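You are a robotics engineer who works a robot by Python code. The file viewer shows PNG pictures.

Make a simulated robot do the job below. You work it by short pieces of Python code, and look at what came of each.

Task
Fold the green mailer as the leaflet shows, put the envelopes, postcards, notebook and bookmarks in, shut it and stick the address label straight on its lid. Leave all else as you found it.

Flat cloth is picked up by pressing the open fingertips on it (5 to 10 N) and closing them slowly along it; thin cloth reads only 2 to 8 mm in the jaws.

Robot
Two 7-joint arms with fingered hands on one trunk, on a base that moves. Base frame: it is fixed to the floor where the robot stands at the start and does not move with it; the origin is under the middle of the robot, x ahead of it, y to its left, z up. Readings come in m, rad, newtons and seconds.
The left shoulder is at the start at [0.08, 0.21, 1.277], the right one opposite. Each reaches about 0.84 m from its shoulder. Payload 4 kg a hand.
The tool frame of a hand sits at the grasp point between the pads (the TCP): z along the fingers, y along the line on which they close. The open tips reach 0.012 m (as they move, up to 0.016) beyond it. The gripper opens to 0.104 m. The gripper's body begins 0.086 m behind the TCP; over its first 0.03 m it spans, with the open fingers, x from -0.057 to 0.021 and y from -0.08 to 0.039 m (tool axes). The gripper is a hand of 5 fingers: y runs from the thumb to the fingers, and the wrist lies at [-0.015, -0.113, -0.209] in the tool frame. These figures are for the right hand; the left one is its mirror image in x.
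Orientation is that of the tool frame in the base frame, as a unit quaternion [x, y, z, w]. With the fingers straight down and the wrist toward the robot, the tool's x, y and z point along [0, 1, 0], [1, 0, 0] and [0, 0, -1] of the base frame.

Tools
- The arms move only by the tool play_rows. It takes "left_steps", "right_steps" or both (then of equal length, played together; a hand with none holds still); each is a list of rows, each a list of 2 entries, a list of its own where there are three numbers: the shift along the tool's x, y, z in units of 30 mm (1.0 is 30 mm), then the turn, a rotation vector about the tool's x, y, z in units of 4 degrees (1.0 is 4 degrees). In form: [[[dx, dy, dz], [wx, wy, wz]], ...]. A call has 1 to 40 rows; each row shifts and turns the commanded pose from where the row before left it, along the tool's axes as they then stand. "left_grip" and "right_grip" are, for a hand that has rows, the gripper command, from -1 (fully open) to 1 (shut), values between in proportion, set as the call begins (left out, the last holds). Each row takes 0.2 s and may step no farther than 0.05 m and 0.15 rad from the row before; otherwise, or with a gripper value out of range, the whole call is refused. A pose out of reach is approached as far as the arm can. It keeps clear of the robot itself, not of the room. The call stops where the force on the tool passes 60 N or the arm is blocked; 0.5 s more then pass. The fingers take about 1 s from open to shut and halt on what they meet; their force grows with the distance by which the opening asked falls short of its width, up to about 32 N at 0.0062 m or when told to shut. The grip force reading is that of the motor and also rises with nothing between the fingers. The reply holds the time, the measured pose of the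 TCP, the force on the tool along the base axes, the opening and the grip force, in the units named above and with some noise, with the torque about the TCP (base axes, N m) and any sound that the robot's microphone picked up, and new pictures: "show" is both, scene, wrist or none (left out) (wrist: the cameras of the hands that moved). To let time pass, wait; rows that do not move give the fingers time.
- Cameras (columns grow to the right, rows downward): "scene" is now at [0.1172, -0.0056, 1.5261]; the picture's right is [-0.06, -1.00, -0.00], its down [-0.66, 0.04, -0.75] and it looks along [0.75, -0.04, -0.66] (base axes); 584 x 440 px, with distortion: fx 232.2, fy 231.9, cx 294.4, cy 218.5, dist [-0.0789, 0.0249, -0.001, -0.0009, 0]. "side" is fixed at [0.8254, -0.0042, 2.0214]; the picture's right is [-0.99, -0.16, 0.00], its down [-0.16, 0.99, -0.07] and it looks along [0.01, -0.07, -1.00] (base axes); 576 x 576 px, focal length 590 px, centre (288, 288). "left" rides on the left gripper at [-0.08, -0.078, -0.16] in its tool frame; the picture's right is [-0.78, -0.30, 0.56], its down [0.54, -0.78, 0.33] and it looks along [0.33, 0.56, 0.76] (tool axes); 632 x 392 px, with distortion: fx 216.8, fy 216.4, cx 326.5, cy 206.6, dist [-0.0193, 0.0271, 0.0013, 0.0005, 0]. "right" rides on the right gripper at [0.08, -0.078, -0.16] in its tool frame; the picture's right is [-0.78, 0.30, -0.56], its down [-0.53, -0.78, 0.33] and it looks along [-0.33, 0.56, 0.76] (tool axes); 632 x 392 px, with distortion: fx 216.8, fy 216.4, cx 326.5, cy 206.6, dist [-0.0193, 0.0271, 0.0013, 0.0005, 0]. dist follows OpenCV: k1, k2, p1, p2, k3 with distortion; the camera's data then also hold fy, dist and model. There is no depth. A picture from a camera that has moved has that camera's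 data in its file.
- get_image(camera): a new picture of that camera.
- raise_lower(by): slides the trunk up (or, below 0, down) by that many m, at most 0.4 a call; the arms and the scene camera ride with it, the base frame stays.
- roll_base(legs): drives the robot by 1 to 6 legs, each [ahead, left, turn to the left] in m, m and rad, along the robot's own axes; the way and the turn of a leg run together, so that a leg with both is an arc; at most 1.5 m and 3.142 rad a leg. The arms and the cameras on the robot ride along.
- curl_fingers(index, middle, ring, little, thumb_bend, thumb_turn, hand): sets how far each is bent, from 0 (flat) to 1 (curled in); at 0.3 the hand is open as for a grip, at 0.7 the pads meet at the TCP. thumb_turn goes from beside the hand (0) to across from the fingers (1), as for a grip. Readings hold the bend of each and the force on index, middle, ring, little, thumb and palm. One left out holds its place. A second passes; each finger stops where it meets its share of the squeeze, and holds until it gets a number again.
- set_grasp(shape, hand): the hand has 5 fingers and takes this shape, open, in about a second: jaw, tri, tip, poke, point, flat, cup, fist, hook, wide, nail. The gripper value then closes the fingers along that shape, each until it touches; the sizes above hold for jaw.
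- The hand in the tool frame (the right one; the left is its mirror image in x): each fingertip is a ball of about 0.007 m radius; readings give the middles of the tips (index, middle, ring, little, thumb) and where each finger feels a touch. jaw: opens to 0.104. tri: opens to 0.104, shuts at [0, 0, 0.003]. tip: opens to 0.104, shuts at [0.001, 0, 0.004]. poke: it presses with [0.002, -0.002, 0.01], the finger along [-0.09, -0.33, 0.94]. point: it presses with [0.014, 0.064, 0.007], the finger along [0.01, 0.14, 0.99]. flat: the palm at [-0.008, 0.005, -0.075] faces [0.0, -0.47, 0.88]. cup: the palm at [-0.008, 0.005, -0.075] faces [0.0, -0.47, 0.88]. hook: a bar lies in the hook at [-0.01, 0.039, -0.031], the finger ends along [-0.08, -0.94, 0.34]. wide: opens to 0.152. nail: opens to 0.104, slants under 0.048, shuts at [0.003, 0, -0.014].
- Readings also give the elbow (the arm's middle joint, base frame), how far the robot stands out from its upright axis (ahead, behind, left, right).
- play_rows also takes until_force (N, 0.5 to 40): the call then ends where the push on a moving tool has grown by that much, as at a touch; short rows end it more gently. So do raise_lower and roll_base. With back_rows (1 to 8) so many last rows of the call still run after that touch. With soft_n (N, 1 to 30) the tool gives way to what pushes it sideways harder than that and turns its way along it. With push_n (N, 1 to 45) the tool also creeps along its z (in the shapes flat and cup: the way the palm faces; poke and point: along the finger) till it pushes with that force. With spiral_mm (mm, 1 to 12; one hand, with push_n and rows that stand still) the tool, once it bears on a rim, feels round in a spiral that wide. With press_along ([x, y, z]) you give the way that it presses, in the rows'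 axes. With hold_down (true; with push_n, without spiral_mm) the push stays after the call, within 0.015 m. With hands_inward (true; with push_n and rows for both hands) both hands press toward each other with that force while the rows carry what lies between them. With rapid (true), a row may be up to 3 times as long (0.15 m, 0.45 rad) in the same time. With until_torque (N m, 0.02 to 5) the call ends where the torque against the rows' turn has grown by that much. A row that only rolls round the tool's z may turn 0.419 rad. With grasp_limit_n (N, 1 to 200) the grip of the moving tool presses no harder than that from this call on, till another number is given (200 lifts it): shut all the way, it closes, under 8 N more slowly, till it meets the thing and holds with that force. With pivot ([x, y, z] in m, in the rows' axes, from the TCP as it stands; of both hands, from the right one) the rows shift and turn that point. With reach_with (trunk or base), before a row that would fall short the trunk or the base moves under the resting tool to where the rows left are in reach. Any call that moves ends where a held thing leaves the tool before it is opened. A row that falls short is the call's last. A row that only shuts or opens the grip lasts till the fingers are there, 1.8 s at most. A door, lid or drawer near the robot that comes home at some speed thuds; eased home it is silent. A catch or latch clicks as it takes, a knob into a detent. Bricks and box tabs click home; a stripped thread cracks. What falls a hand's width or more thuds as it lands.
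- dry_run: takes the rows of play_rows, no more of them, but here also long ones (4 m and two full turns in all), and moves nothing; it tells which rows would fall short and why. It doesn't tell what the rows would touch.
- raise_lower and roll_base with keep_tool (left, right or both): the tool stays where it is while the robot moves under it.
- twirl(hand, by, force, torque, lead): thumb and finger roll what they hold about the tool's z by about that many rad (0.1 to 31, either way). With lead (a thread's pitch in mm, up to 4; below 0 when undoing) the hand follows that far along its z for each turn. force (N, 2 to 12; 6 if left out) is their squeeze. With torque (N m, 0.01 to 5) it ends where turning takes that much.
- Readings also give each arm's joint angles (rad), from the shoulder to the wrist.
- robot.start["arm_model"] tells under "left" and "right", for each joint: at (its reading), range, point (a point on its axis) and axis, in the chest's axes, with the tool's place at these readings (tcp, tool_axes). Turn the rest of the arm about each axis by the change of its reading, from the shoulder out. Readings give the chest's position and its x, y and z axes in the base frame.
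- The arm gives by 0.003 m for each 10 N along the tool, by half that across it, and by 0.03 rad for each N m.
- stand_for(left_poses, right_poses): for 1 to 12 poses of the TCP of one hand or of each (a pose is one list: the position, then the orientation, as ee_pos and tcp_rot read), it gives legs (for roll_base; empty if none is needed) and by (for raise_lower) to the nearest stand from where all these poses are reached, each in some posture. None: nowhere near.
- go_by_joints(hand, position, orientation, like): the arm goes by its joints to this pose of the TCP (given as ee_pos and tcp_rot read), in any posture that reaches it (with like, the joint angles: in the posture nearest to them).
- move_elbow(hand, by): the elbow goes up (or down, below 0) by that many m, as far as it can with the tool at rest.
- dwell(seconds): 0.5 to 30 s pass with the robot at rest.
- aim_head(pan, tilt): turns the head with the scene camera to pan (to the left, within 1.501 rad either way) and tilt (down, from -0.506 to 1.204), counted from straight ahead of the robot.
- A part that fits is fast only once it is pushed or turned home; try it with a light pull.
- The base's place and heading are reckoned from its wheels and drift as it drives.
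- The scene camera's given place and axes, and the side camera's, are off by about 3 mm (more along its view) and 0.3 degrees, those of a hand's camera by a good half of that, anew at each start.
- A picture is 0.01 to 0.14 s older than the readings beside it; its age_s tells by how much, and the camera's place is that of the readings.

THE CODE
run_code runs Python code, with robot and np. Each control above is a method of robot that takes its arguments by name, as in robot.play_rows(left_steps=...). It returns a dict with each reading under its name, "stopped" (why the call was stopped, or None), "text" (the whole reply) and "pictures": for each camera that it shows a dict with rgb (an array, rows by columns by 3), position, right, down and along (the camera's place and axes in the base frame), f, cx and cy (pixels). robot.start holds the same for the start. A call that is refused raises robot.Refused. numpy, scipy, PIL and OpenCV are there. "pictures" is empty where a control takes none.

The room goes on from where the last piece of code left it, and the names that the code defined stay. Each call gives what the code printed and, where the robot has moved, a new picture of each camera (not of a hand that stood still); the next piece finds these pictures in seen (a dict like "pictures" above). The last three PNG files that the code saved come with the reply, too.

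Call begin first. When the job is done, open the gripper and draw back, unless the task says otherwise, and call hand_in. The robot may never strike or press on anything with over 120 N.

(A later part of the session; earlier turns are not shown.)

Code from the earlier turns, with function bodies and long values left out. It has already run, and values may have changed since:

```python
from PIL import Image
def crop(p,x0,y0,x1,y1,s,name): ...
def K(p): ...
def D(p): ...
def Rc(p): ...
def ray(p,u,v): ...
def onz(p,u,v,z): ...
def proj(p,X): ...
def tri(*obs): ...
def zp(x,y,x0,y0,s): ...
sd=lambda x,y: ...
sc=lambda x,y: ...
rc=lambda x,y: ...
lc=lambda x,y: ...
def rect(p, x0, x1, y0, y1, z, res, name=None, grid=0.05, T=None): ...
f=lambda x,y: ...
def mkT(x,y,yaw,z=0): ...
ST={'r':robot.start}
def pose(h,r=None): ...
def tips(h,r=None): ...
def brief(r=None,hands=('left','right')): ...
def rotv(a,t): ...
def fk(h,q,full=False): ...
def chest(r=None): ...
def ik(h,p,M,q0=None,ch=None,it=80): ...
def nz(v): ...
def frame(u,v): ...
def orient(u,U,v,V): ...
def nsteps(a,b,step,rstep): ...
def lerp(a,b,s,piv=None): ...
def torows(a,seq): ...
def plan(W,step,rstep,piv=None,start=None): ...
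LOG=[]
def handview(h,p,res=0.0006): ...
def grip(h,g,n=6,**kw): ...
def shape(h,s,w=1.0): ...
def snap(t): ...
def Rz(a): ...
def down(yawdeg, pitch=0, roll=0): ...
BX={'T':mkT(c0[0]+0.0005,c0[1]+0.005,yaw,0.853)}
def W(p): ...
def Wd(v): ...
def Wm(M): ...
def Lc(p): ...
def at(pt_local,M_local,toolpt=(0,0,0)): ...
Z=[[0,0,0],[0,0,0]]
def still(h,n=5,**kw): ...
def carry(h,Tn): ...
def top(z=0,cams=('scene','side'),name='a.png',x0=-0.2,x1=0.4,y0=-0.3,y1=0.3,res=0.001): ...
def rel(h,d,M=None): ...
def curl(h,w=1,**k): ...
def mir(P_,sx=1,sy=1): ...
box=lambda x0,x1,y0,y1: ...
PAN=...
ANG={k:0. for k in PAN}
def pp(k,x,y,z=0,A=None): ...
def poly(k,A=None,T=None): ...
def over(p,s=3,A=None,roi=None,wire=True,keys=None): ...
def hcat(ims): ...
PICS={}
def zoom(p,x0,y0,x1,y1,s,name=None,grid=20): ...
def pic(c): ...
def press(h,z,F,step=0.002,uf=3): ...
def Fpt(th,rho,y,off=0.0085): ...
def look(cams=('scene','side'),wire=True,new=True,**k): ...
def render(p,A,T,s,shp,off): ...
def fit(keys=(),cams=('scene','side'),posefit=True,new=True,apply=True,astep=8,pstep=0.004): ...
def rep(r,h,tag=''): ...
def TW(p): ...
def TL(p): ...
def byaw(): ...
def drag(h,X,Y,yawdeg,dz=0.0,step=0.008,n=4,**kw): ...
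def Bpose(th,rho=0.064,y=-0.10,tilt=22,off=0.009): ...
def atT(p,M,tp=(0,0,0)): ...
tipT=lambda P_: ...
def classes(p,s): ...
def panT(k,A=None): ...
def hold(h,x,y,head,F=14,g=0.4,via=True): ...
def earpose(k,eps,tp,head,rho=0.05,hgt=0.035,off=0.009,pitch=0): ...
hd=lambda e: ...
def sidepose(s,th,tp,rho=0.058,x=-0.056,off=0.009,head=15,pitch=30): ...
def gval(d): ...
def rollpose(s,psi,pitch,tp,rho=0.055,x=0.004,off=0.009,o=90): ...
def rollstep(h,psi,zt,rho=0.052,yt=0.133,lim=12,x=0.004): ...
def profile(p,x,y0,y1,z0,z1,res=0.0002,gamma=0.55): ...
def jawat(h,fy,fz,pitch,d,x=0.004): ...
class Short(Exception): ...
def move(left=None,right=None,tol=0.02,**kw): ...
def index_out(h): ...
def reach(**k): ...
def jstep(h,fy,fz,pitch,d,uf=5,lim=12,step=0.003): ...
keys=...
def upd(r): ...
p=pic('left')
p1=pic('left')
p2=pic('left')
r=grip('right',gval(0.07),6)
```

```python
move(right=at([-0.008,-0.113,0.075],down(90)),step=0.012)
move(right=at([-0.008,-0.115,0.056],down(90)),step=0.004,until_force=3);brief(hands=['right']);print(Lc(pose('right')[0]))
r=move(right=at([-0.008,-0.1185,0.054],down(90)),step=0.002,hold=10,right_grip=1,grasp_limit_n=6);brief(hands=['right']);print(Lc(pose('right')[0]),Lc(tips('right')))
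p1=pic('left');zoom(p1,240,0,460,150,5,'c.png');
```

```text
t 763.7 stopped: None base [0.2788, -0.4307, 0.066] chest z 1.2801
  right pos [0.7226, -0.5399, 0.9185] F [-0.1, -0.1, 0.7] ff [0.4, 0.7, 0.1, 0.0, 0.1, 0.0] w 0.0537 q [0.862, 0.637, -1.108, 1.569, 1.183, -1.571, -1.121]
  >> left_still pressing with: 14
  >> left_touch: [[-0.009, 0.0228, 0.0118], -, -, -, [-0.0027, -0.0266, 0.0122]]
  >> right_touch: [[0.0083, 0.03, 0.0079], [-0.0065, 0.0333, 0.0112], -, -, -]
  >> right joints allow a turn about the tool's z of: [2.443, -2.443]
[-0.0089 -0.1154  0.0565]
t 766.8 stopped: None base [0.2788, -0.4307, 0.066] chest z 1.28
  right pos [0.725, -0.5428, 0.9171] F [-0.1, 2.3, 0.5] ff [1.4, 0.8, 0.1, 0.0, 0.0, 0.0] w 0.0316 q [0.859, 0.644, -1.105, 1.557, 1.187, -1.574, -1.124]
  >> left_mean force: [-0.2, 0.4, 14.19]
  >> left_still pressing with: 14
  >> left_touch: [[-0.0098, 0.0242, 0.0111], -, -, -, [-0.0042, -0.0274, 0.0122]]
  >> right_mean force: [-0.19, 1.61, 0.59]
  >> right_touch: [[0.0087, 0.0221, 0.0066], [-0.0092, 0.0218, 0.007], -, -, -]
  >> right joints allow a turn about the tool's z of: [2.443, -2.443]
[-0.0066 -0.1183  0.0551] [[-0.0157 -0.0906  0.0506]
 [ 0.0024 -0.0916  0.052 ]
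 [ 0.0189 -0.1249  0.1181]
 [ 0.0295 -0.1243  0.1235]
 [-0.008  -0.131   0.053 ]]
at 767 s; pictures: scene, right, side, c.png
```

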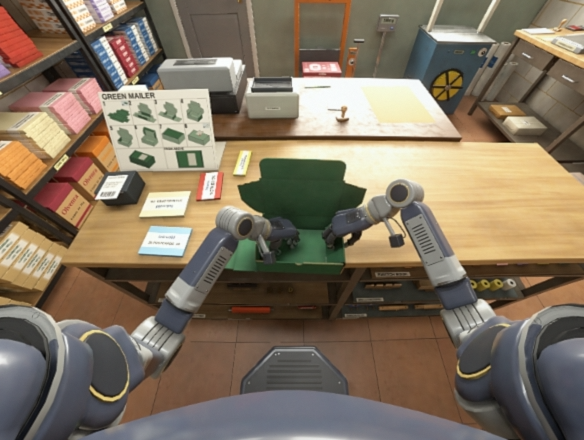

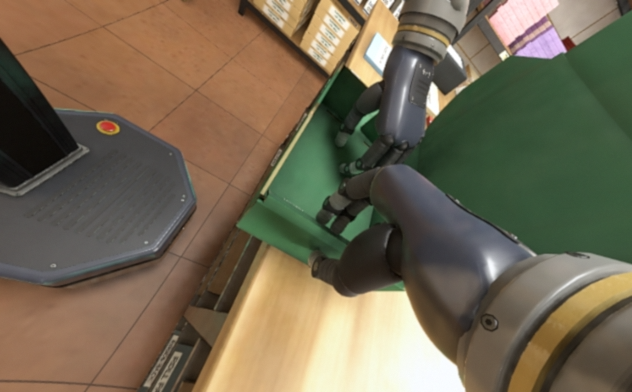

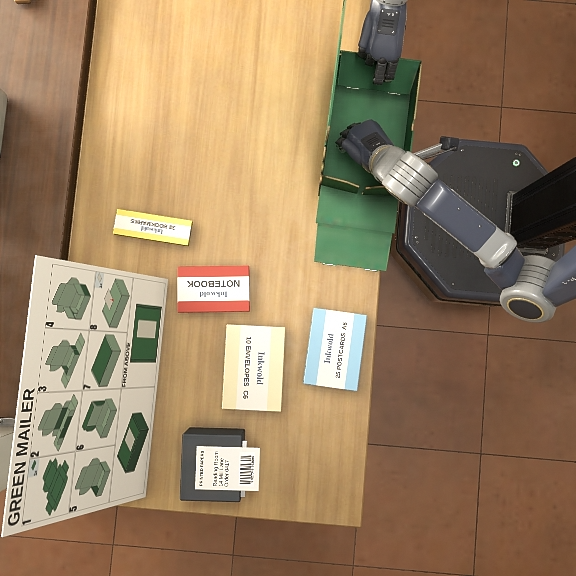

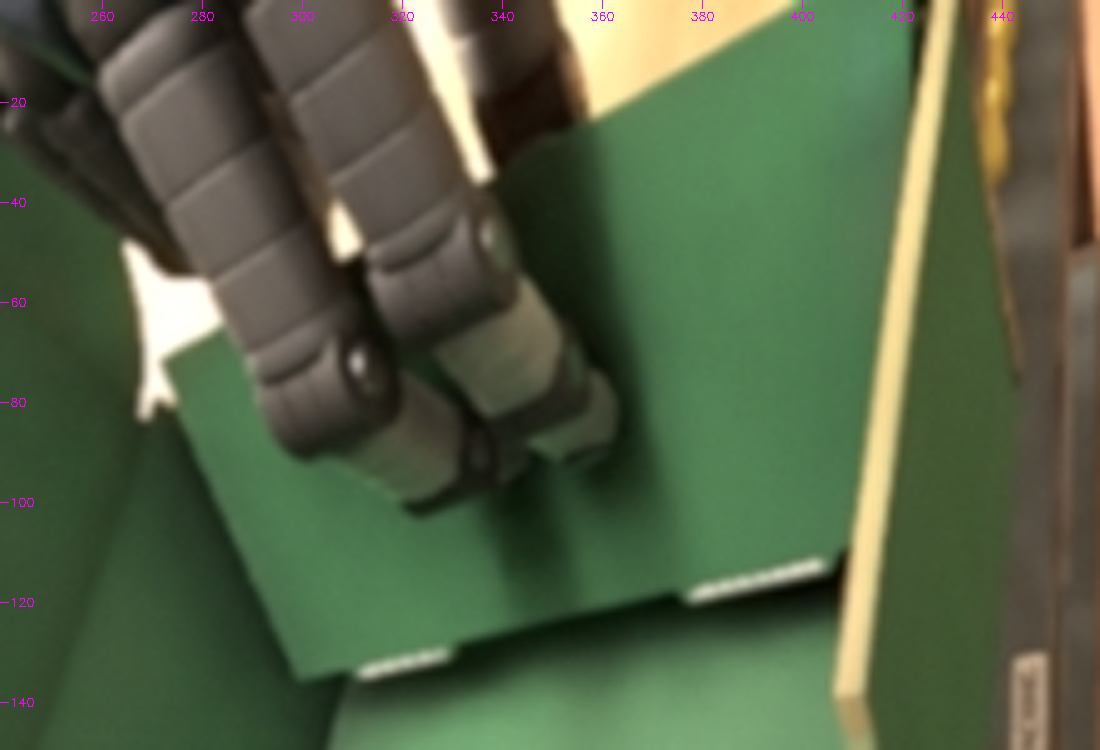

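```python
r=move(right=at([-0.008,-0.1185,0.048],down(90)),step=0.002,hold=3,until_force=3);rep(r,'right');print(Lc(pose('right')[0]),r.get('right_touch'))
r=grip('right',1,12,grasp_limit_n=10);brief(hands=['right']);print(Lc(pose('right')[0]),Lc(tips('right')))
p1=pic('left');zoom(p1,240,0,460,150,5,'c.png');
```

```text
STOP stopped in row 3 (right hand): the held thing left the tool; the commanded pose is now the measured one
  err right [ 0.0014 -0.0012  0.0072] 0.005
 ff [1.3, 0.8, 0.0, 0.0, 0.4, 0.0] F None other None []
[-0.0066 -0.1197  0.0552] [[0.009, 0.0176, 0.0065], [-0.0093, 0.018, 0.0065], None, None, [0.0012, -0.0039, 0.0018]]
t 770.6 stopped: None base [0.2788, -0.4307, 0.066] chest z 1.2787
  right pos [0.7252, -0.5457, 0.9167] F [0.6, -2.6, 0.1] ff [2.3, 1.5, 0.0, 0.0, 7.2, 0.0] w 0.0151 q [0.86, 0.642, -1.105, 1.552, 1.183, -1.574, -1.131]
  >> left_mean force: [-0.56, 0.25, 14.5]
  >> left_still pressing with: 14
  >> left_touch: [[-0.0103, 0.0244, 0.012], -, -, -, [-0.0047, -0.0269, 0.0122]]
  >> right_mean force: [0.28, -1.45, 0.14]
  >> right_touch: [[0.0092, 0.0108, 0.0042], [-0.0095, 0.0108, 0.0029], -, -, [0.0012, -0.0003, 0.0011]]
  >> right joints allow a turn about the tool's z of: [2.443, -2.443]
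[-0.0065 -0.1212  0.0547] [[-0.0162 -0.1054  0.0521]
 [ 0.0029 -0.1053  0.0522]
 [ 0.0192 -0.1247  0.1207]
 [ 0.0311 -0.1265  0.1261]
 [-0.0069 -0.126   0.0539]]
at 771 s; pictures: scene, right, side, c.png
```

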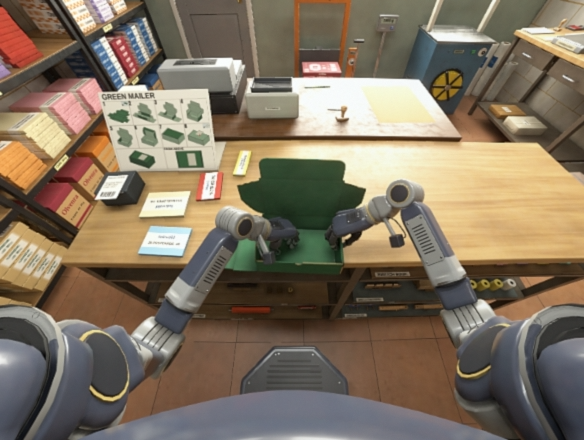

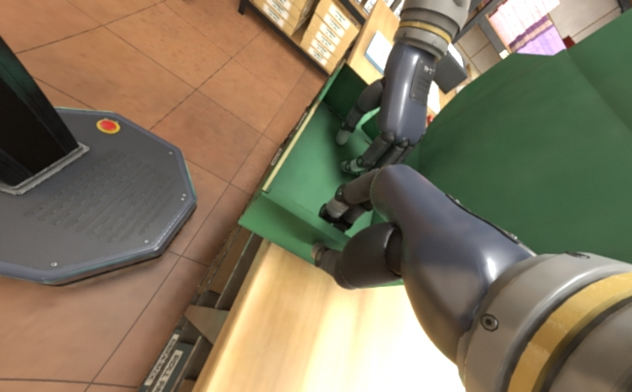

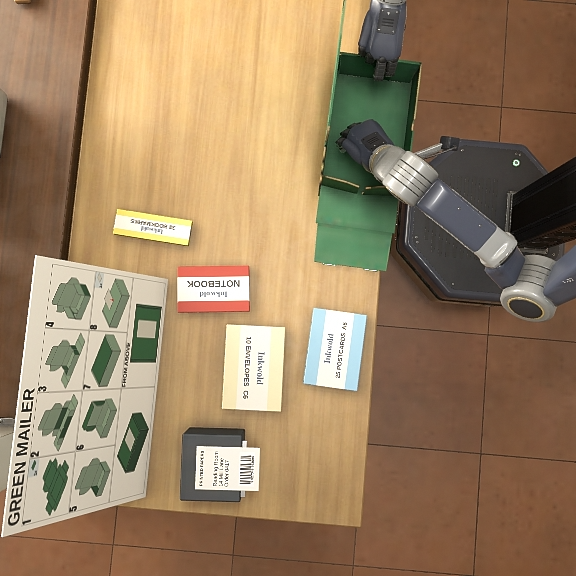

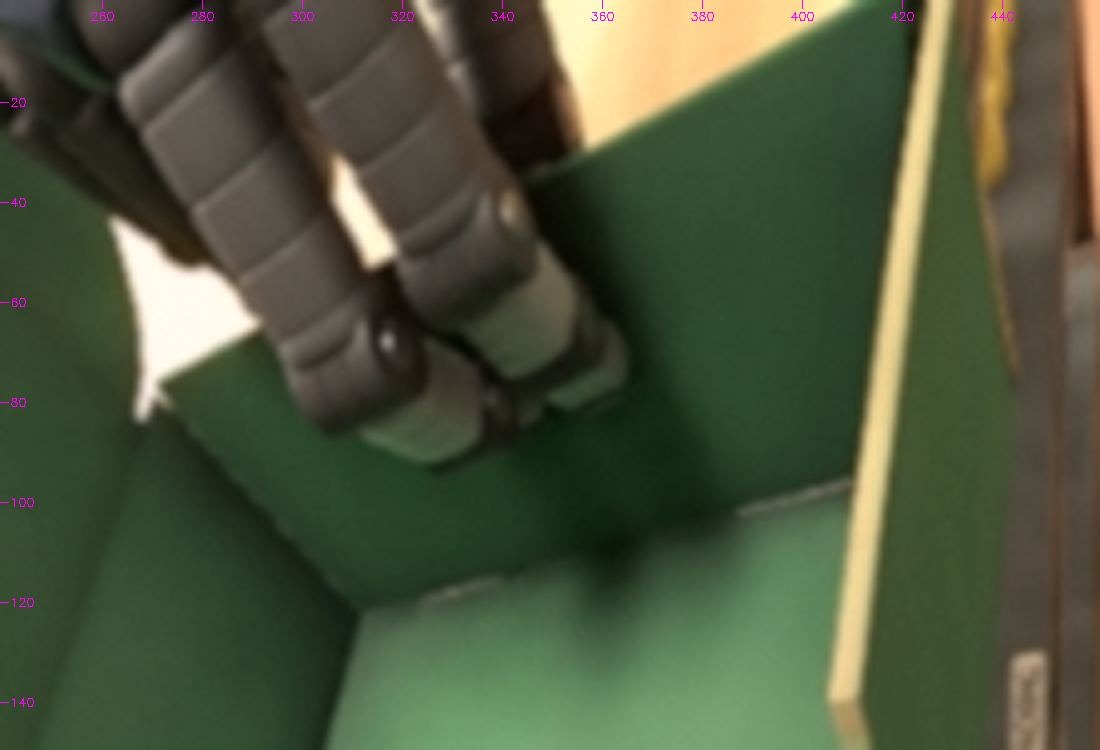

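```python
ims=[]
for F in (10,16):
    r=still('right',10,push_n=F);rep(r,'right',F);print(Lc(pose('right')[0]),r['right_width'],r.get('right_touch'))
    ims.append(zoom(pic('left'),260,20,460,135,5))
Image.fromarray(np.vstack(ims)).save('c.png')
```

```text
10 ff [2.6, 1.3, 0.1, 0.1, 8.6, 0.1] F [-0.09, -4.75, 6.53] other [0.57, 0.86, 13.94] []
[-0.0066 -0.1213  0.0459] 0.0152 [[0.0085, 0.0106, 0.0027], [-0.0095, 0.0105, 0.0032], None, None, [0.0003, 0.0003, 0.0014]]
16 ff [1.4, 0.6, 13.2, 0.1, 9.4, 0.1] F [-0.06, -4.14, 13.73] other [0.34, 0.65, 13.89] []
[-0.0061 -0.1198  0.0433] 0.015 [[0.0088, 0.0093, 0.0032], [-0.0093, 0.0096, 0.0033], [-0.0277, 0.0041, -0.037], None, [0.0006, -0.0007, 0.0009]]
at 775 s; pictures: scene, right, side, c.png
```

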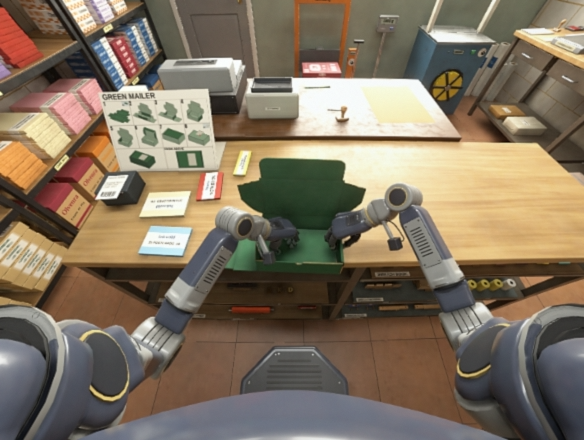

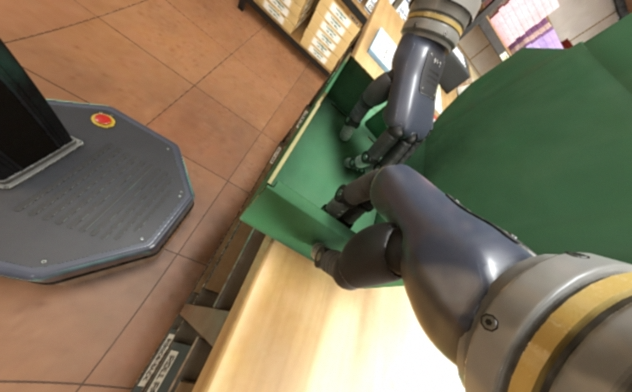

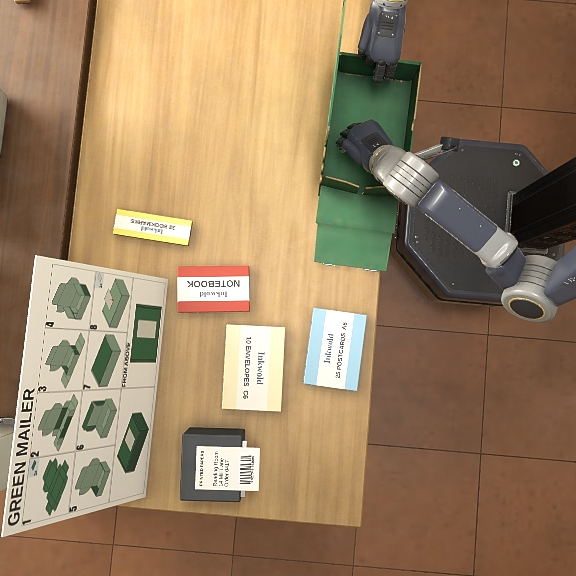

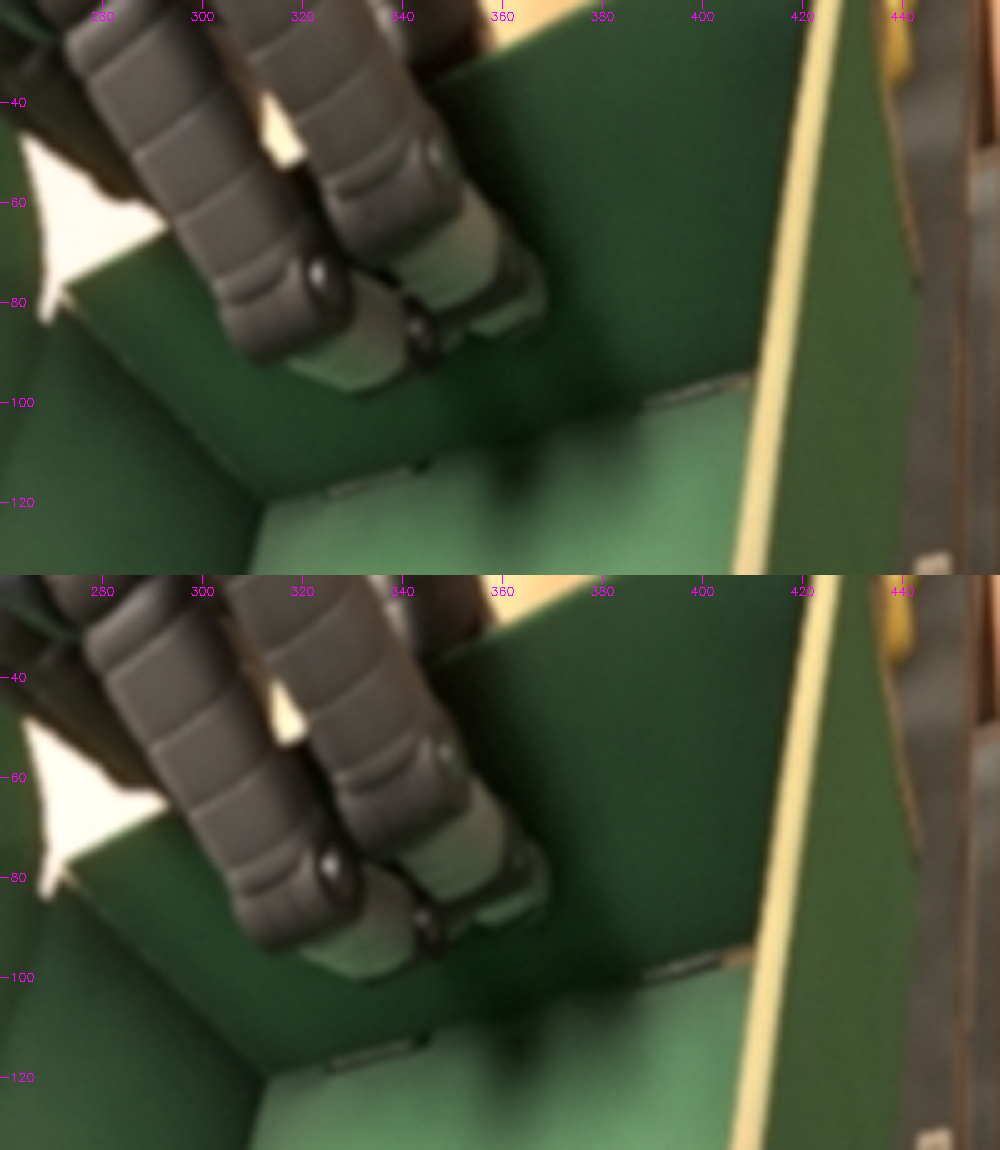

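```python
print(PAN)
print(BX)
from PIL import Image
p=pic('right');Image.fromarray(p['rgb']).resize((1264,784),Image.LANCZOS).save('a.png')
p=pic('left');Image.fromarray(p['rgb']).resize((1264,784),Image.LANCZOS).save('b.png')
p=pic('scene');Image.fromarray(p['rgb']).resize((1168,880),Image.LANCZOS).save('c.png')
```

```text
{'base': (None, None, None, [(-0.078, -0.121), (0.078, -0.121), (0.078, 0.121), (-0.078, 0.121)]), 'F': ('base', (-0.078, 0), (-1, 0), [(-0.152, -0.12), (-0.078, -0.12), (-0.078, 0.12), (-0.152, 0.12)]), 'B': ('base', (0.078, 0), (1, 0), [(0.078, -0.12), (0.152, -0.12), (0.152, 0.12), (0.078, 0.12)]), 'lid': ('B', (0.152, 0), (1, 0), [(0.152, -0.112), (0.304, -0.112), (0.304, 0.112), (0.152, 0.112)]), 'tuck': ('lid', (0.304, 0), (1, 0), [(0.304, -0.107), (0.351, -0.107), (0.365, -0.101), (0.371, -0.087), (0.371, 0.087), (0.365, 0.101), (0.351, 0.107), (0.304, 0.107)]), 'eFL': ('F', (0, 0.12), (0, 1), [(-0.083, 0.12), (-0.083, 0.192), (-0.133, 0.192), (-0.146, 0.168), (-0.149, 0.12)]), 'eBL': ('B', (0, 0.12), (0, 1), [(0.083, 0.12), (0.083, 0.192), (0.133, 0.192), (0.146, 0.168), (0.149, 0.12)]), 'wL': ('lid', (0, 0.112), (0, 1), [(0.155, 0.112), (0.16, 0.13), (0.18, 0.15), (0.217, 0.176), (0.274, 0.176), (0.297, 0.112)]), 'oL': ('base', (0, 0.122), (0, 1), [(-0.079, 0.122), (0.079, 0.122), (0.079, 0.196), (-0.079, 0.196)]), 'sL': ('oL', (0, 0.196), (0, 1), [(-0.074, 0.196), (0.074, 0.196), (0.074, 0.202), (-0.074, 0.202)]), 'iL': ('sL', (0, 0.202), (0, 1), [(-0.074, 0.202), (0.074, 0.202), (0.071, 0.275), (-0.071, 0.275)]), 'eFR': ('F', (0, -0.12), (0, -1), [(-0.083, -0.12), (-0.083, -0.192), (-0.133, -0.192), (-0.146, -0.168), (-0.149, -0.12)]), 'eBR': ('B', (0, -0.12), (0, -1), [(0.083, -0.12), (0.083, -0.192), (0.133, -0.192), (0.146, -0.168), (0.149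, -0.12)]), 'wR': ('lid', (0, -0.112), (0, -1), [(0.155, -0.112), (0.16, -0.13), (0.18, -0.15), (0.217, -0.176), (0.274, -0.176), (0.297, -0.112)]), 'oR': ('base', (0, -0.122), (0, -1), [(-0.079, -0.122), (0.079, -0.122), (0.079, -0.196), (-0.079, -0.196)]), 'sR': ('oR', (0, -0.196), (0, -1), [(-0.074, -0.196), (0.074, -0.196), (0.074, -0.202), (-0.074, -0.202)]), 'iR': ('sR', (0, -0.202), (0, -1), [(-0.074, -0.202), (0.074, -0.202), (0.071, -0.275), (-0.071, -0.275)])}
{'T': array([[ 0.9997, -0.026 ,  0.    ,  0.7285],
       [ 0.026 ,  0.9997,  0.    , -0.4243],
       [ 0.    ,  0.    ,  1.    ,  0.862 ],
       [ 0.    ,  0.    ,  0.    ,  1.    ]])}
at 775 s; pictures: a.png, b.png, c.png
```

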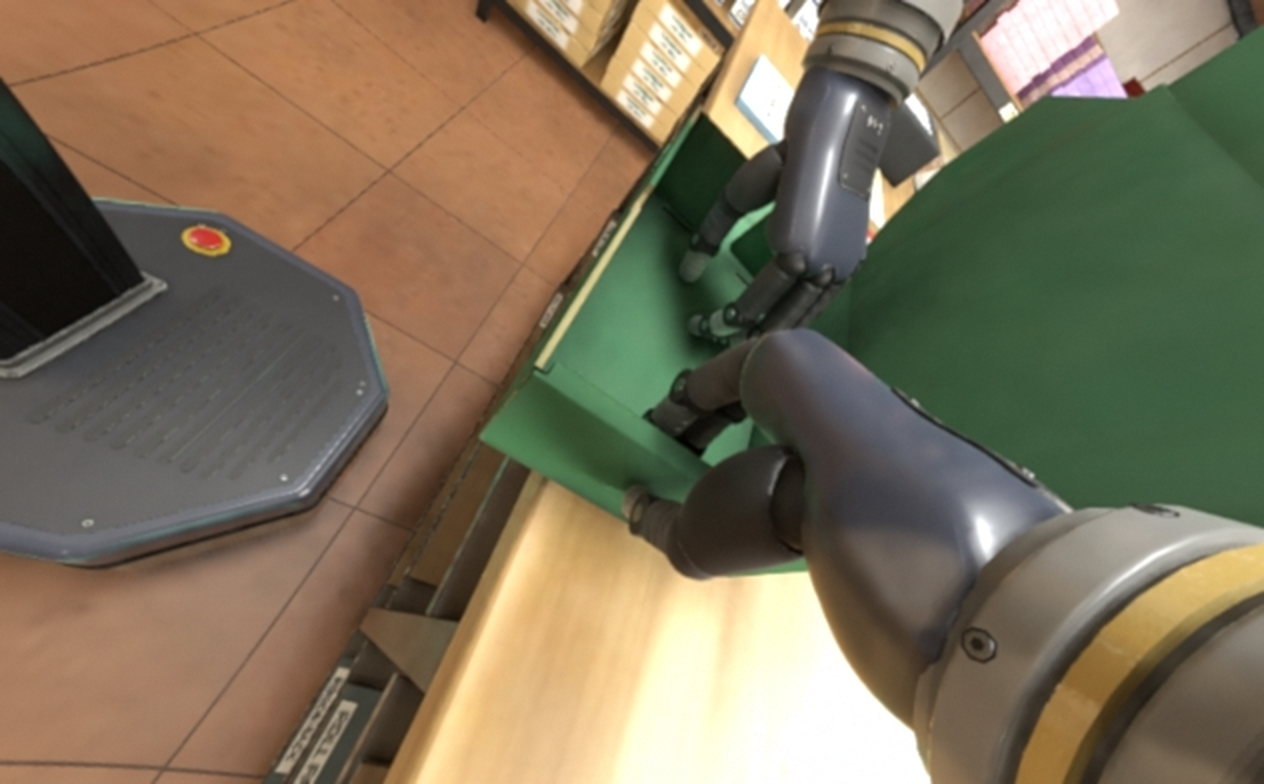

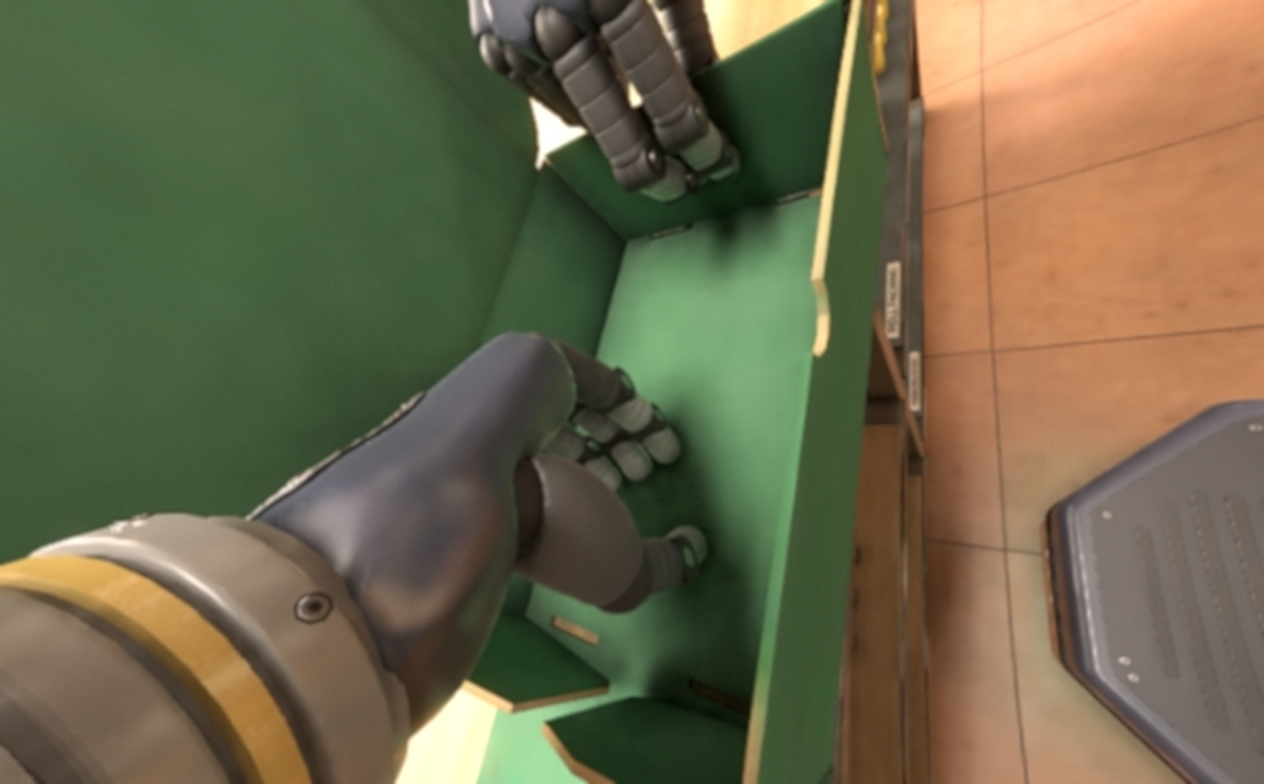

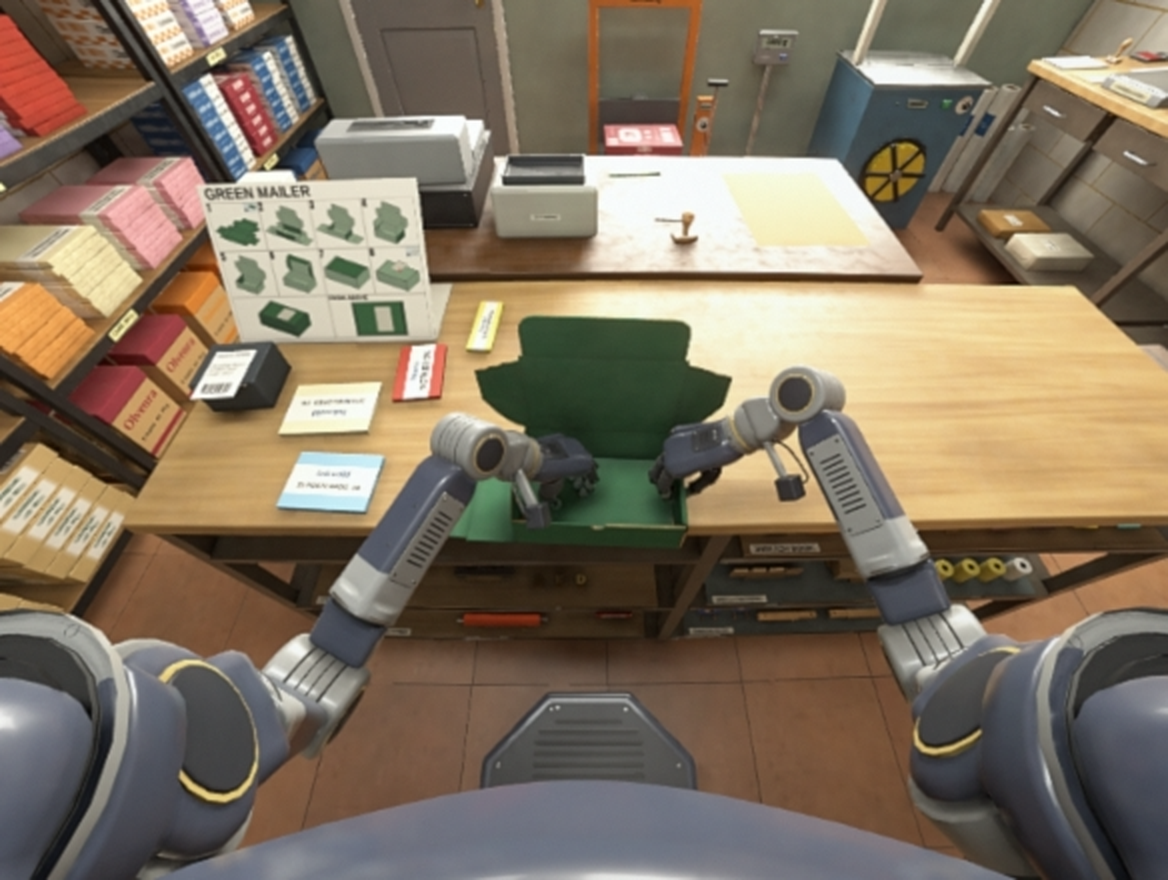

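```python
def slotpic(name='a.png',s=10):
    ims=[pic('left') for _ in range(3)]
    p=dict(ims[0]);p['rgb']=np.mean([i['rgb'].astype(float) for i in ims],0)
    u=proj(p,np.array([W([0.05,-0.1155,0]),W([-0.05,-0.1155,0])]))
    x0,y0=(u.min(0)-[25,25]).astype(int);x1,y1=(u.max(0)+[25,20]).astype(int)
    c=p['rgb'][max(y0,0):y1,max(x0,0):x1]
    c=(255*(c/255.)**0.6).clip(0,255).astype(np.uint8)
    Image.fromarray(c).resize((c.shape[1]*s,c.shape[0]*s),Image.BICUBIC).save(name)
    return p
p=slotpic()
print(Lc(tips('right')))
```

```text
[[-0.0153 -0.1045  0.0393]
 [ 0.0034 -0.1048  0.0404]
 [ 0.0185 -0.1232  0.1097]
 [ 0.0303 -0.1248  0.1153]
 [-0.0069 -0.1259  0.0421]]
at 775 s; pictures: a.png
```

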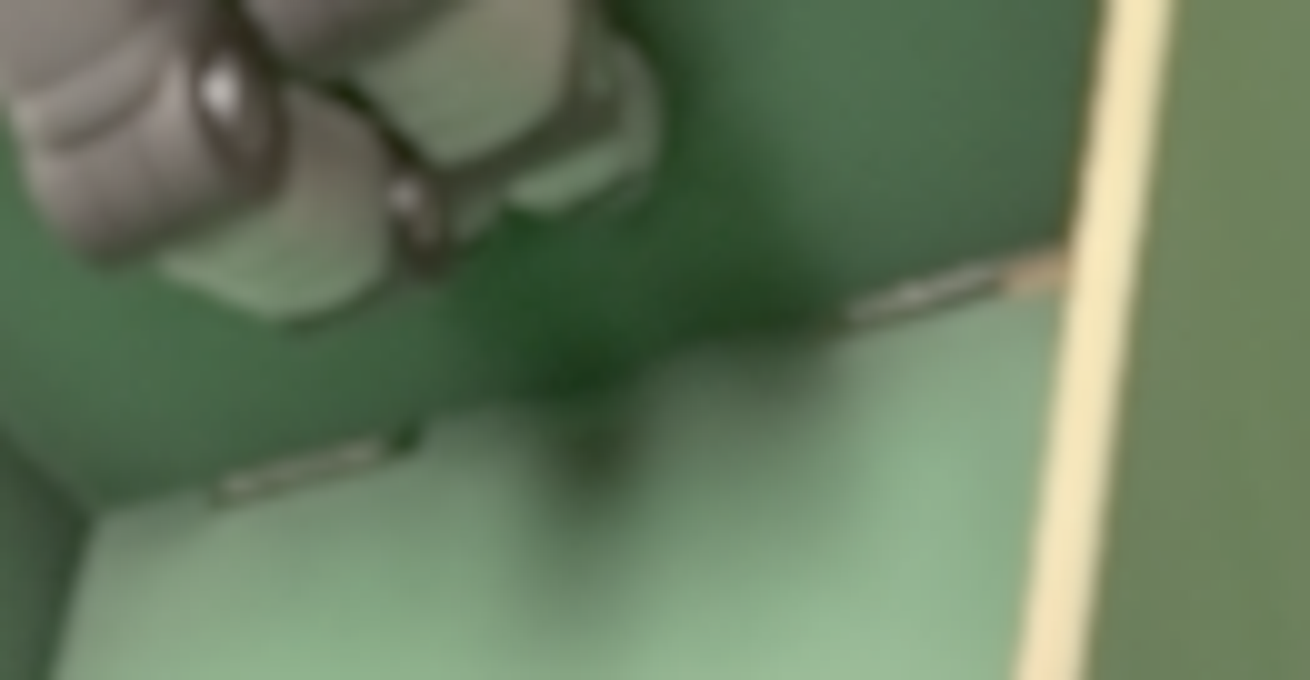

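```python
h='right'
def rd(r,h='right',tag=''):
    print(tag,'stop',r['stopped'],'ff',r[h+'_finger forces'],'F',r.get(h+'_mean force'),'w',r[h+'_width'],'tips',np.round(Lc(tips(h))[[0,1,4]][:,1:].ravel(),4))
p,M=pose(h)
dn=list(map(float,M.T@[0,0,-1]))
for i in range(3):
    d=M.T@Wd([0,-0.0012,0])/0.03
    r=upd(robot.play_rows(right_steps=[[list(map(float,d)),[0,0,0]]]+[Z]*5,push_n=16,press_along=dn,grasp_limit_n=15))
    rd(r,tag=str(i))
print(r['text'][-600:])
p=slotpic()
```

```text
0 stop None ff [4.0, 3.4, 14.5, 0.0, 13.7, 0.0] F [-0.37, -2.98, 16.02] w 0.0134 tips [-0.106   0.0403 -0.1052  0.0412 -0.1252  0.0424]
1 stop None ff [4.4, 3.5, 15.6, 0.1, 12.5, 0.0] F [0.56, 0.1, 16.21] w 0.0138 tips [-0.1062  0.0403 -0.1054  0.0412 -0.1254  0.0424]
2 stop None ff [5.2, 3.1, 15.7, 0.0, 12.1, 0.1] F [0.49, 1.79, 15.46] w 0.0137 tips [-0.107   0.0404 -0.1058  0.0426 -0.1262  0.0425]
.0008]]
right_touch: [[0.009, 0.0099, 0.0037], [-0.0099, 0.0091, 0.0021], [-0.0273, 0.0048, -0.0351], -, [0.0015, 0.0005, 0.0016]]
right_joint angles: [0.873, 0.621, -1.112, 1.534, 1.168, -1.553, -1.176]
right_elbow: [0.4743, -0.7704, 1.0294]
right joints allow a turn about the tool's z of: [2.618, -2.443]
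trunk travel left (down, up): [-0.654, 0.186]
robot x, y, heading: [0.2788, -0.4307, 0.066]
stands out: [0.52, 0.27, 0.349, 0.419]
chest position: [0.2792, -0.4326, 1.2795]
chest axes: [[0.9978, 0.0659, 0.0001], [-0.0659, 0.9978, -0.0003], [-0.0001, 0.0003, 1.0]]
head pan, tilt: [0.0, 0.949]
at 780 s; pictures: scene, side, a.png
```

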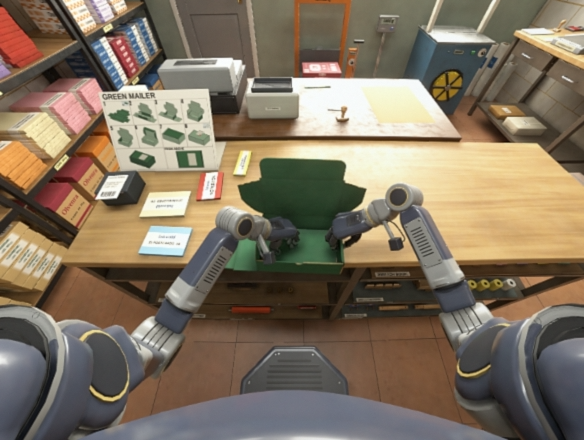

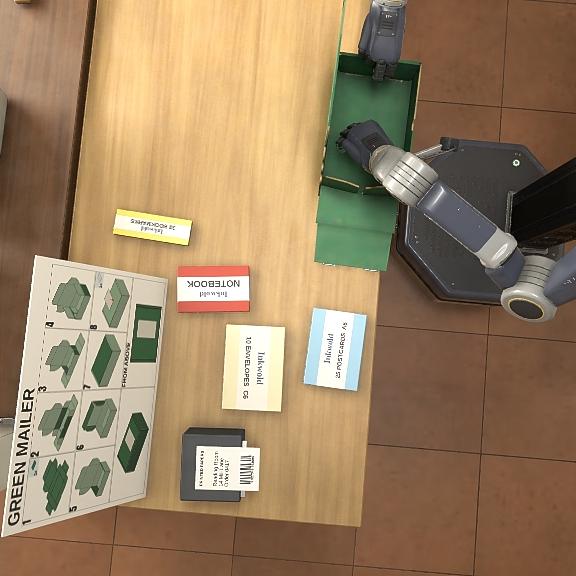

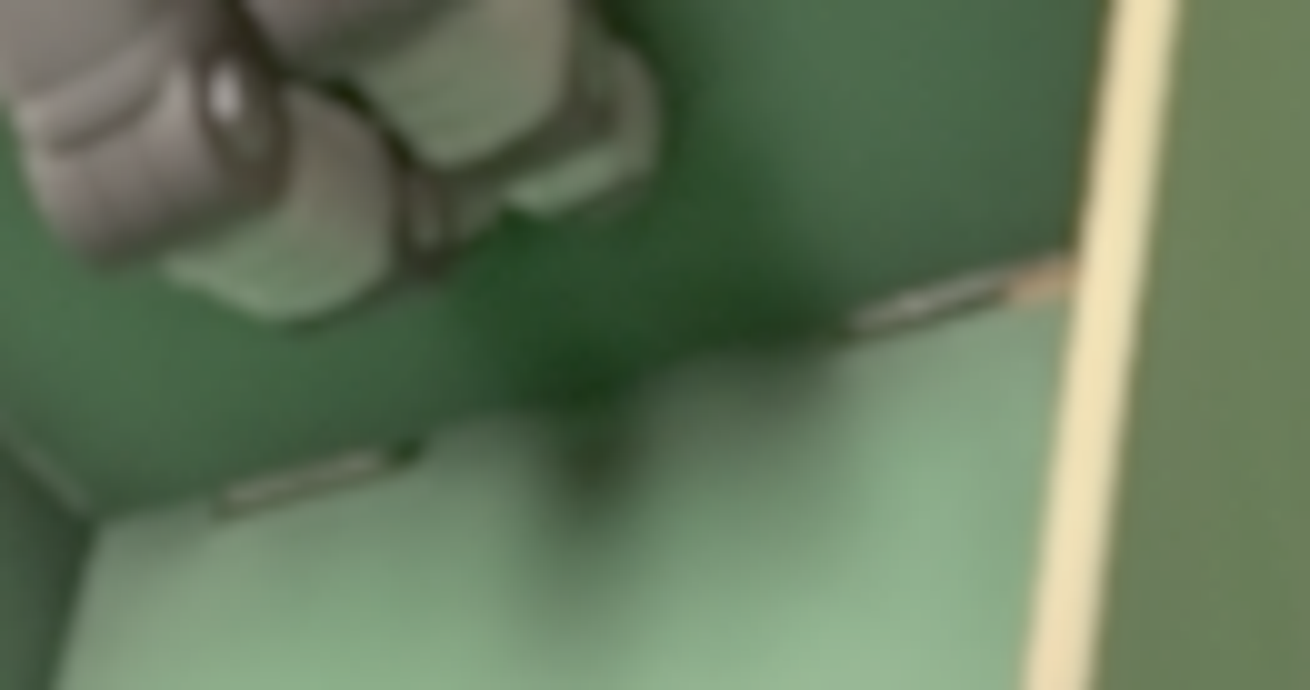

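```python
for i,r in enumerate(LOG):
    for h in ('left','right'):
        ff=r[h+'_finger forces'];t=np.array(r[h+'_fingertips'])
        if ff[4]>3 and (ff[0]+ff[1])>3 and t[0,1]-t[4,1]<0.035:
            print(i,r['t'],h,r[h+'_shape'],ff,'d',np.round(t[:2,1]-t[4,1],4),'w',r[h+'_width'],[l for l in r['text'].split('\n') if l.startswith(h+'_touch')], np.round(Lc(tips(h,r))[[0,1,4]][:,1:].ravel(),4))
```

```text
44 273.4 left jaw [15.9, 1.1, 1.1, 0.0, 18.2, 0.0] d [0.0123 0.0113] w 0.0 ['left_touch: [[-0.0078, 0.0028, 0.0049], [0.009, -0.0015, 0.0047], [0.0258, -0.0052, 0.0], -, [-0.0008, -0.0028, 0.0017]]'] [0.0192 0.0349 0.0373 0.0369 0.0242 0.037 ]
45 277.8 left jaw [16.1, 0.9, 2.1, 0.1, 19.0, 0.0] d [0.0132 0.0123] w 0.0 ['left_touch: [[-0.0071, 0.002, 0.0053], [0.0102, -0.0013, 0.0048], [0.0256, -0.0051, -0.0001], -, [0.0015, -0.0033, 0.0032]]'] [0.059  0.0379 0.0709 0.0384 0.0729 0.0396]
46 282.3 left jaw [15.6, 1.0, 1.4, 0.0, 17.7, 0.0] d [0.0126 0.0134] w 0.0 ['left_touch: [[-0.0062, 0.002, 0.0045], [0.0096, -0.0005, 0.0041], [0.0271, -0.0044, 0.0003], -, [0.0015, -0.0037, 0.0034]]'] [0.0765 0.0369 0.0761 0.038  0.0892 0.0394]
47 283.8 left jaw [14.9, 0.8, 1.4, 0.0, 17.2, 0.0] d [0.0126 0.0134] w 0.0 ['left_touch: [[-0.0063, 0.0016, 0.0038], [0.0102, -0.0013, 0.0037], [0.0272, -0.0046, -0.0009], -, [0.0021, -0.0028, 0.0029]]'] [0.1126 0.0361 0.1089 0.0372 0.1239 0.0386]
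77 385.5 left jaw [12.2, 2.1, 3.6, 0.4, 19.7, 0.0] d [0.0123 0.0122] w 0.0003 ['left_touch: [[-0.0065, -0.0011, 0.0031], [0.0105, -0.0025, 0.0022], [0.0265, -0.0032, 0.0], [0.043, -0.0034, -0.0134], [-0.0003, -0.0047, 0.0016]]'] [0.0711 0.0363 0.0731 0.039  0.084  0.0393]
78 390.1 left jaw [11.8, 2.4, 3.8, 0.4, 17.5, 0.0] d [0.0127 0.013 ] w 0.0003 ['left_touch: [[-0.0037, -0.0013, 0.0037], [0.0083, -0.0008, 0.0024], [0.0281, -0.0033, 0.0004], [0.0443, -0.0051, -0.0126], [0.0003, -0.0052, 0.0021]]'] [0.0598 0.0376 0.0692 0.0397 0.0716 0.0396]
79 395.1 left jaw [11.8, 2.0, 2.0, 0.9, 16.8, 0.1] d [0.0132 0.0137] w 0.0003 ['left_touch: [[-0.0069, 0.0001, 0.0054], [0.0106, -0.0021, 0.0034], [0.0275, -0.0034, 0.0001], [0.0417, -0.0036, -0.0116], [-0.0016, -0.0041, 0.0018]]'] [0.0162 0.0371 0.0351 0.0391 0.0239 0.0397]
80 396.3 left jaw [10.4, 2.3, 2.8, 1.2, 16.5, 0.1] d [0.0135 0.0136] w 0.0003 ['left_touch: [[-0.0082, -0.0018, 0.0051], [0.011, -0.0012, 0.003], [0.0269, -0.0015, 0.0004], [0.0421, -0.0042, -0.0117], [-0.0005, -0.005, 0.0025]]'] [0.0219 0.0386 0.0413 0.0406 0.031  0.0398]
166 734.6 right jaw [4.3, 1.5, 0.0, 0.0, 7.8, 0.1] d [0.0226 0.0236] w 0.0161 ['right_touch: [[0.0057, 0.0074, 0.0024], [-0.0112, 0.0075, 0.0025], -, -, [0.0003, -0.0036, 0.0014]]'] [-0.1031  0.0201 -0.102   0.0207 -0.1257  0.0227]
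167 736.1 right jaw [6.2, 2.2, 0.2, 0.5, 9.4, 0.0] d [0.0211 0.0205] w 0.0141 ['right_touch: [[0.006, 0.0075, 0.0034], [-0.0108, 0.0075, 0.0027], -, [-0.0432, 0.0059, -0.012], [0.0001, -0.0027, 0.0015]]'] [-0.1061  0.0207 -0.1067  0.022  -0.1272  0.0232]
at 780 s; pictures: none, as the robot has not moved
```

```python
def touchL(r,h='right'):
    l=[l for l in r['text'].split('\n') if l.startswith(h+'_touch')][0].split(':',1)[1].replace(' -,',' None,').replace('[-,','[None,').replace(', -]',', None]').replace(' -,',' None,')
    T=eval(l);p,M=pose(h,r)
    return [None if t is None else np.round(Lc(M@np.array(t)+p),4).tolist() for t in T]
print(touchL(ST['r']))
p,M=pose(h);dn=list(map(float,M.T@[0,0,-1]))
for F,g in ((20,10),(24,10)):
    r=upd(robot.play_rows(right_steps=[Z]*8,push_n=F,press_along=dn,grasp_limit_n=g))
    rd(r,tag=str(F));print(touchL(r),Lc(pose(h)[0]))
p=slotpic()
```

```text
[[-0.0153, -0.1111, 0.0395], [0.0036, -0.1118, 0.0413], [0.0207, -0.116, 0.0787], None, [-0.0078, -0.1205, 0.0417]]
20 stop None ff [2.4, 1.6, 17.6, 0.0, 8.3, 0.1] F [0.57, 1.82, 19.11] w 0.0133 tips [-0.1063  0.0394 -0.1051  0.0416 -0.1272  0.0407]
[[-0.0148, -0.1115, 0.0398], [0.0022, -0.1115, 0.0396], [0.0205, -0.1154, 0.0781], None, [-0.0081, -0.1205, 0.04]] [-0.0069 -0.1202  0.0423]
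   SOUND heard: click, click
24 stop None ff [1.9, 1.1, 22.3, 0.0, 9.4, 0.0] F [0.83, 1.53, 22.63] w 0.013 tips [-0.1076  0.038  -0.1067  0.0392 -0.1286  0.0394]
[[-0.0144, -0.1128, 0.0374], [0.0034, -0.1131, 0.0387], [0.0215, -0.1164, 0.0781], None, [-0.0072, -0.1224, 0.0389]] [-0.0061 -0.1216  0.041 ]
at 784 s; pictures: scene, side, a.png
```

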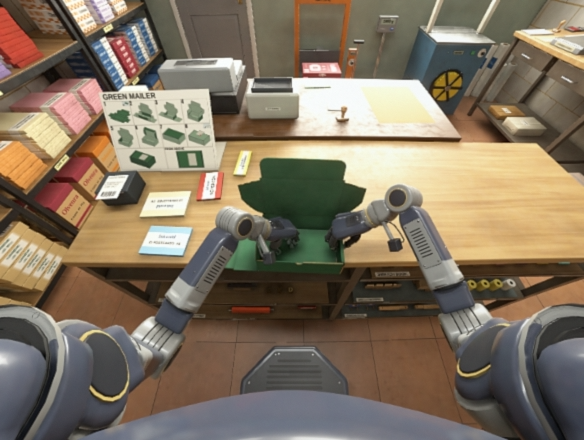

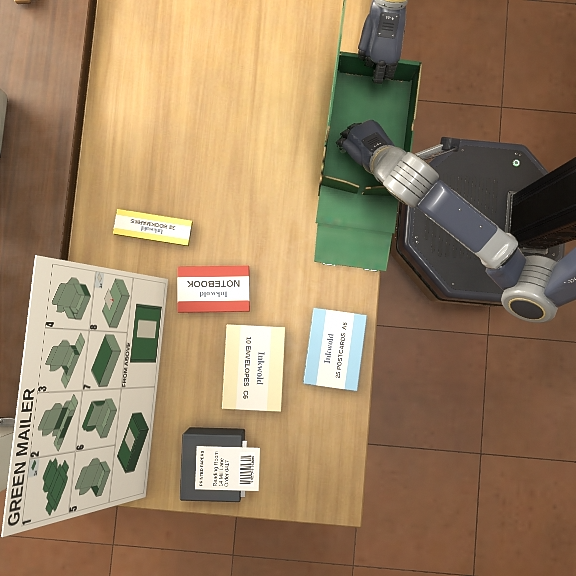

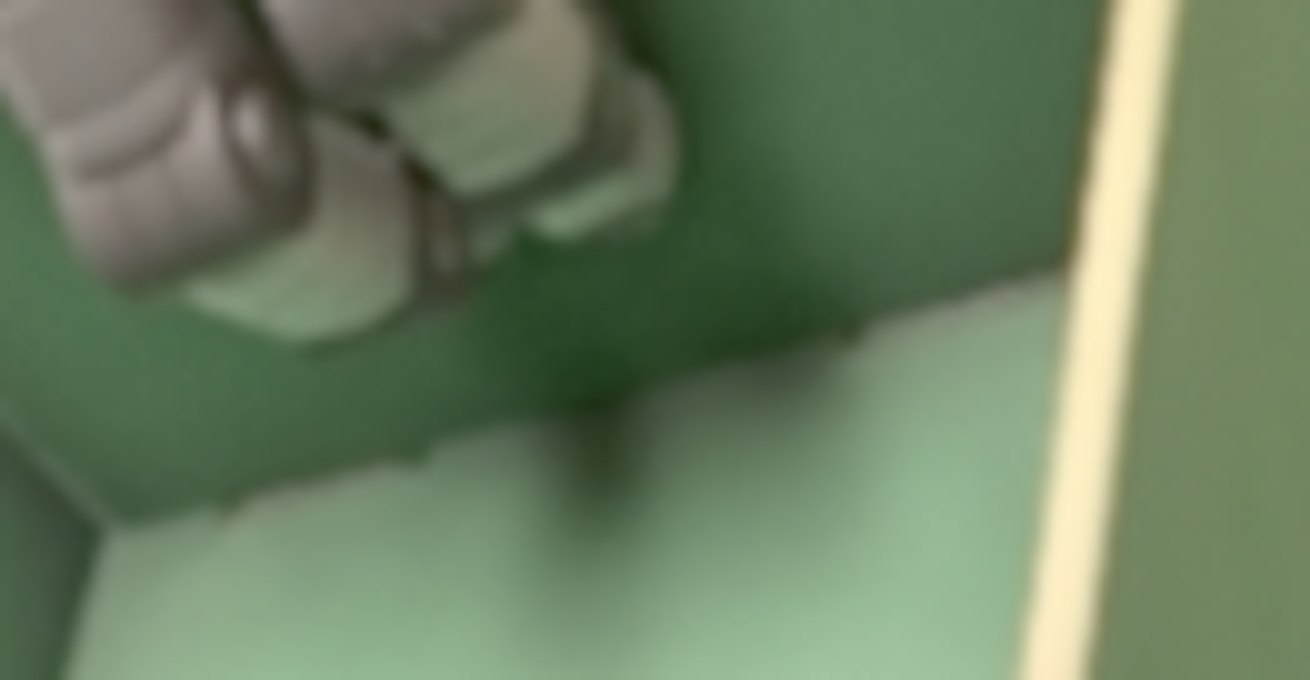

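```python
r=move(right=rel('right',[0,0,0.001]),step=0.002,hold=4,right_grip=gval(0.05))
r=still('right',3);rd(r)
r=move(right=rel('right',[0,0,0.075]),step=0.012)
ANG.update(oR=90,sR=90,iR=90)
r=move(right=at([-0.03,-0.20,0.16],down(60)))
shape('right','jaw',0.5)
look(('scene','side','left','right'))
```

```text
err right [-0.0011 -0.0031  0.0019] 0.019
 stop None ff [0.0, 0.0, 25.2, 0.0, 0.0, 0.1] F [-4.04, -6.52, 26.04] w 0.0345 tips [-0.1023  0.0412 -0.1023  0.041  -0.1513  0.0402]
  err right [ 0.0004  0.0059 -0.0137] 0.045
at 792 s; pictures: scene, right, side, a.png, b.png
```

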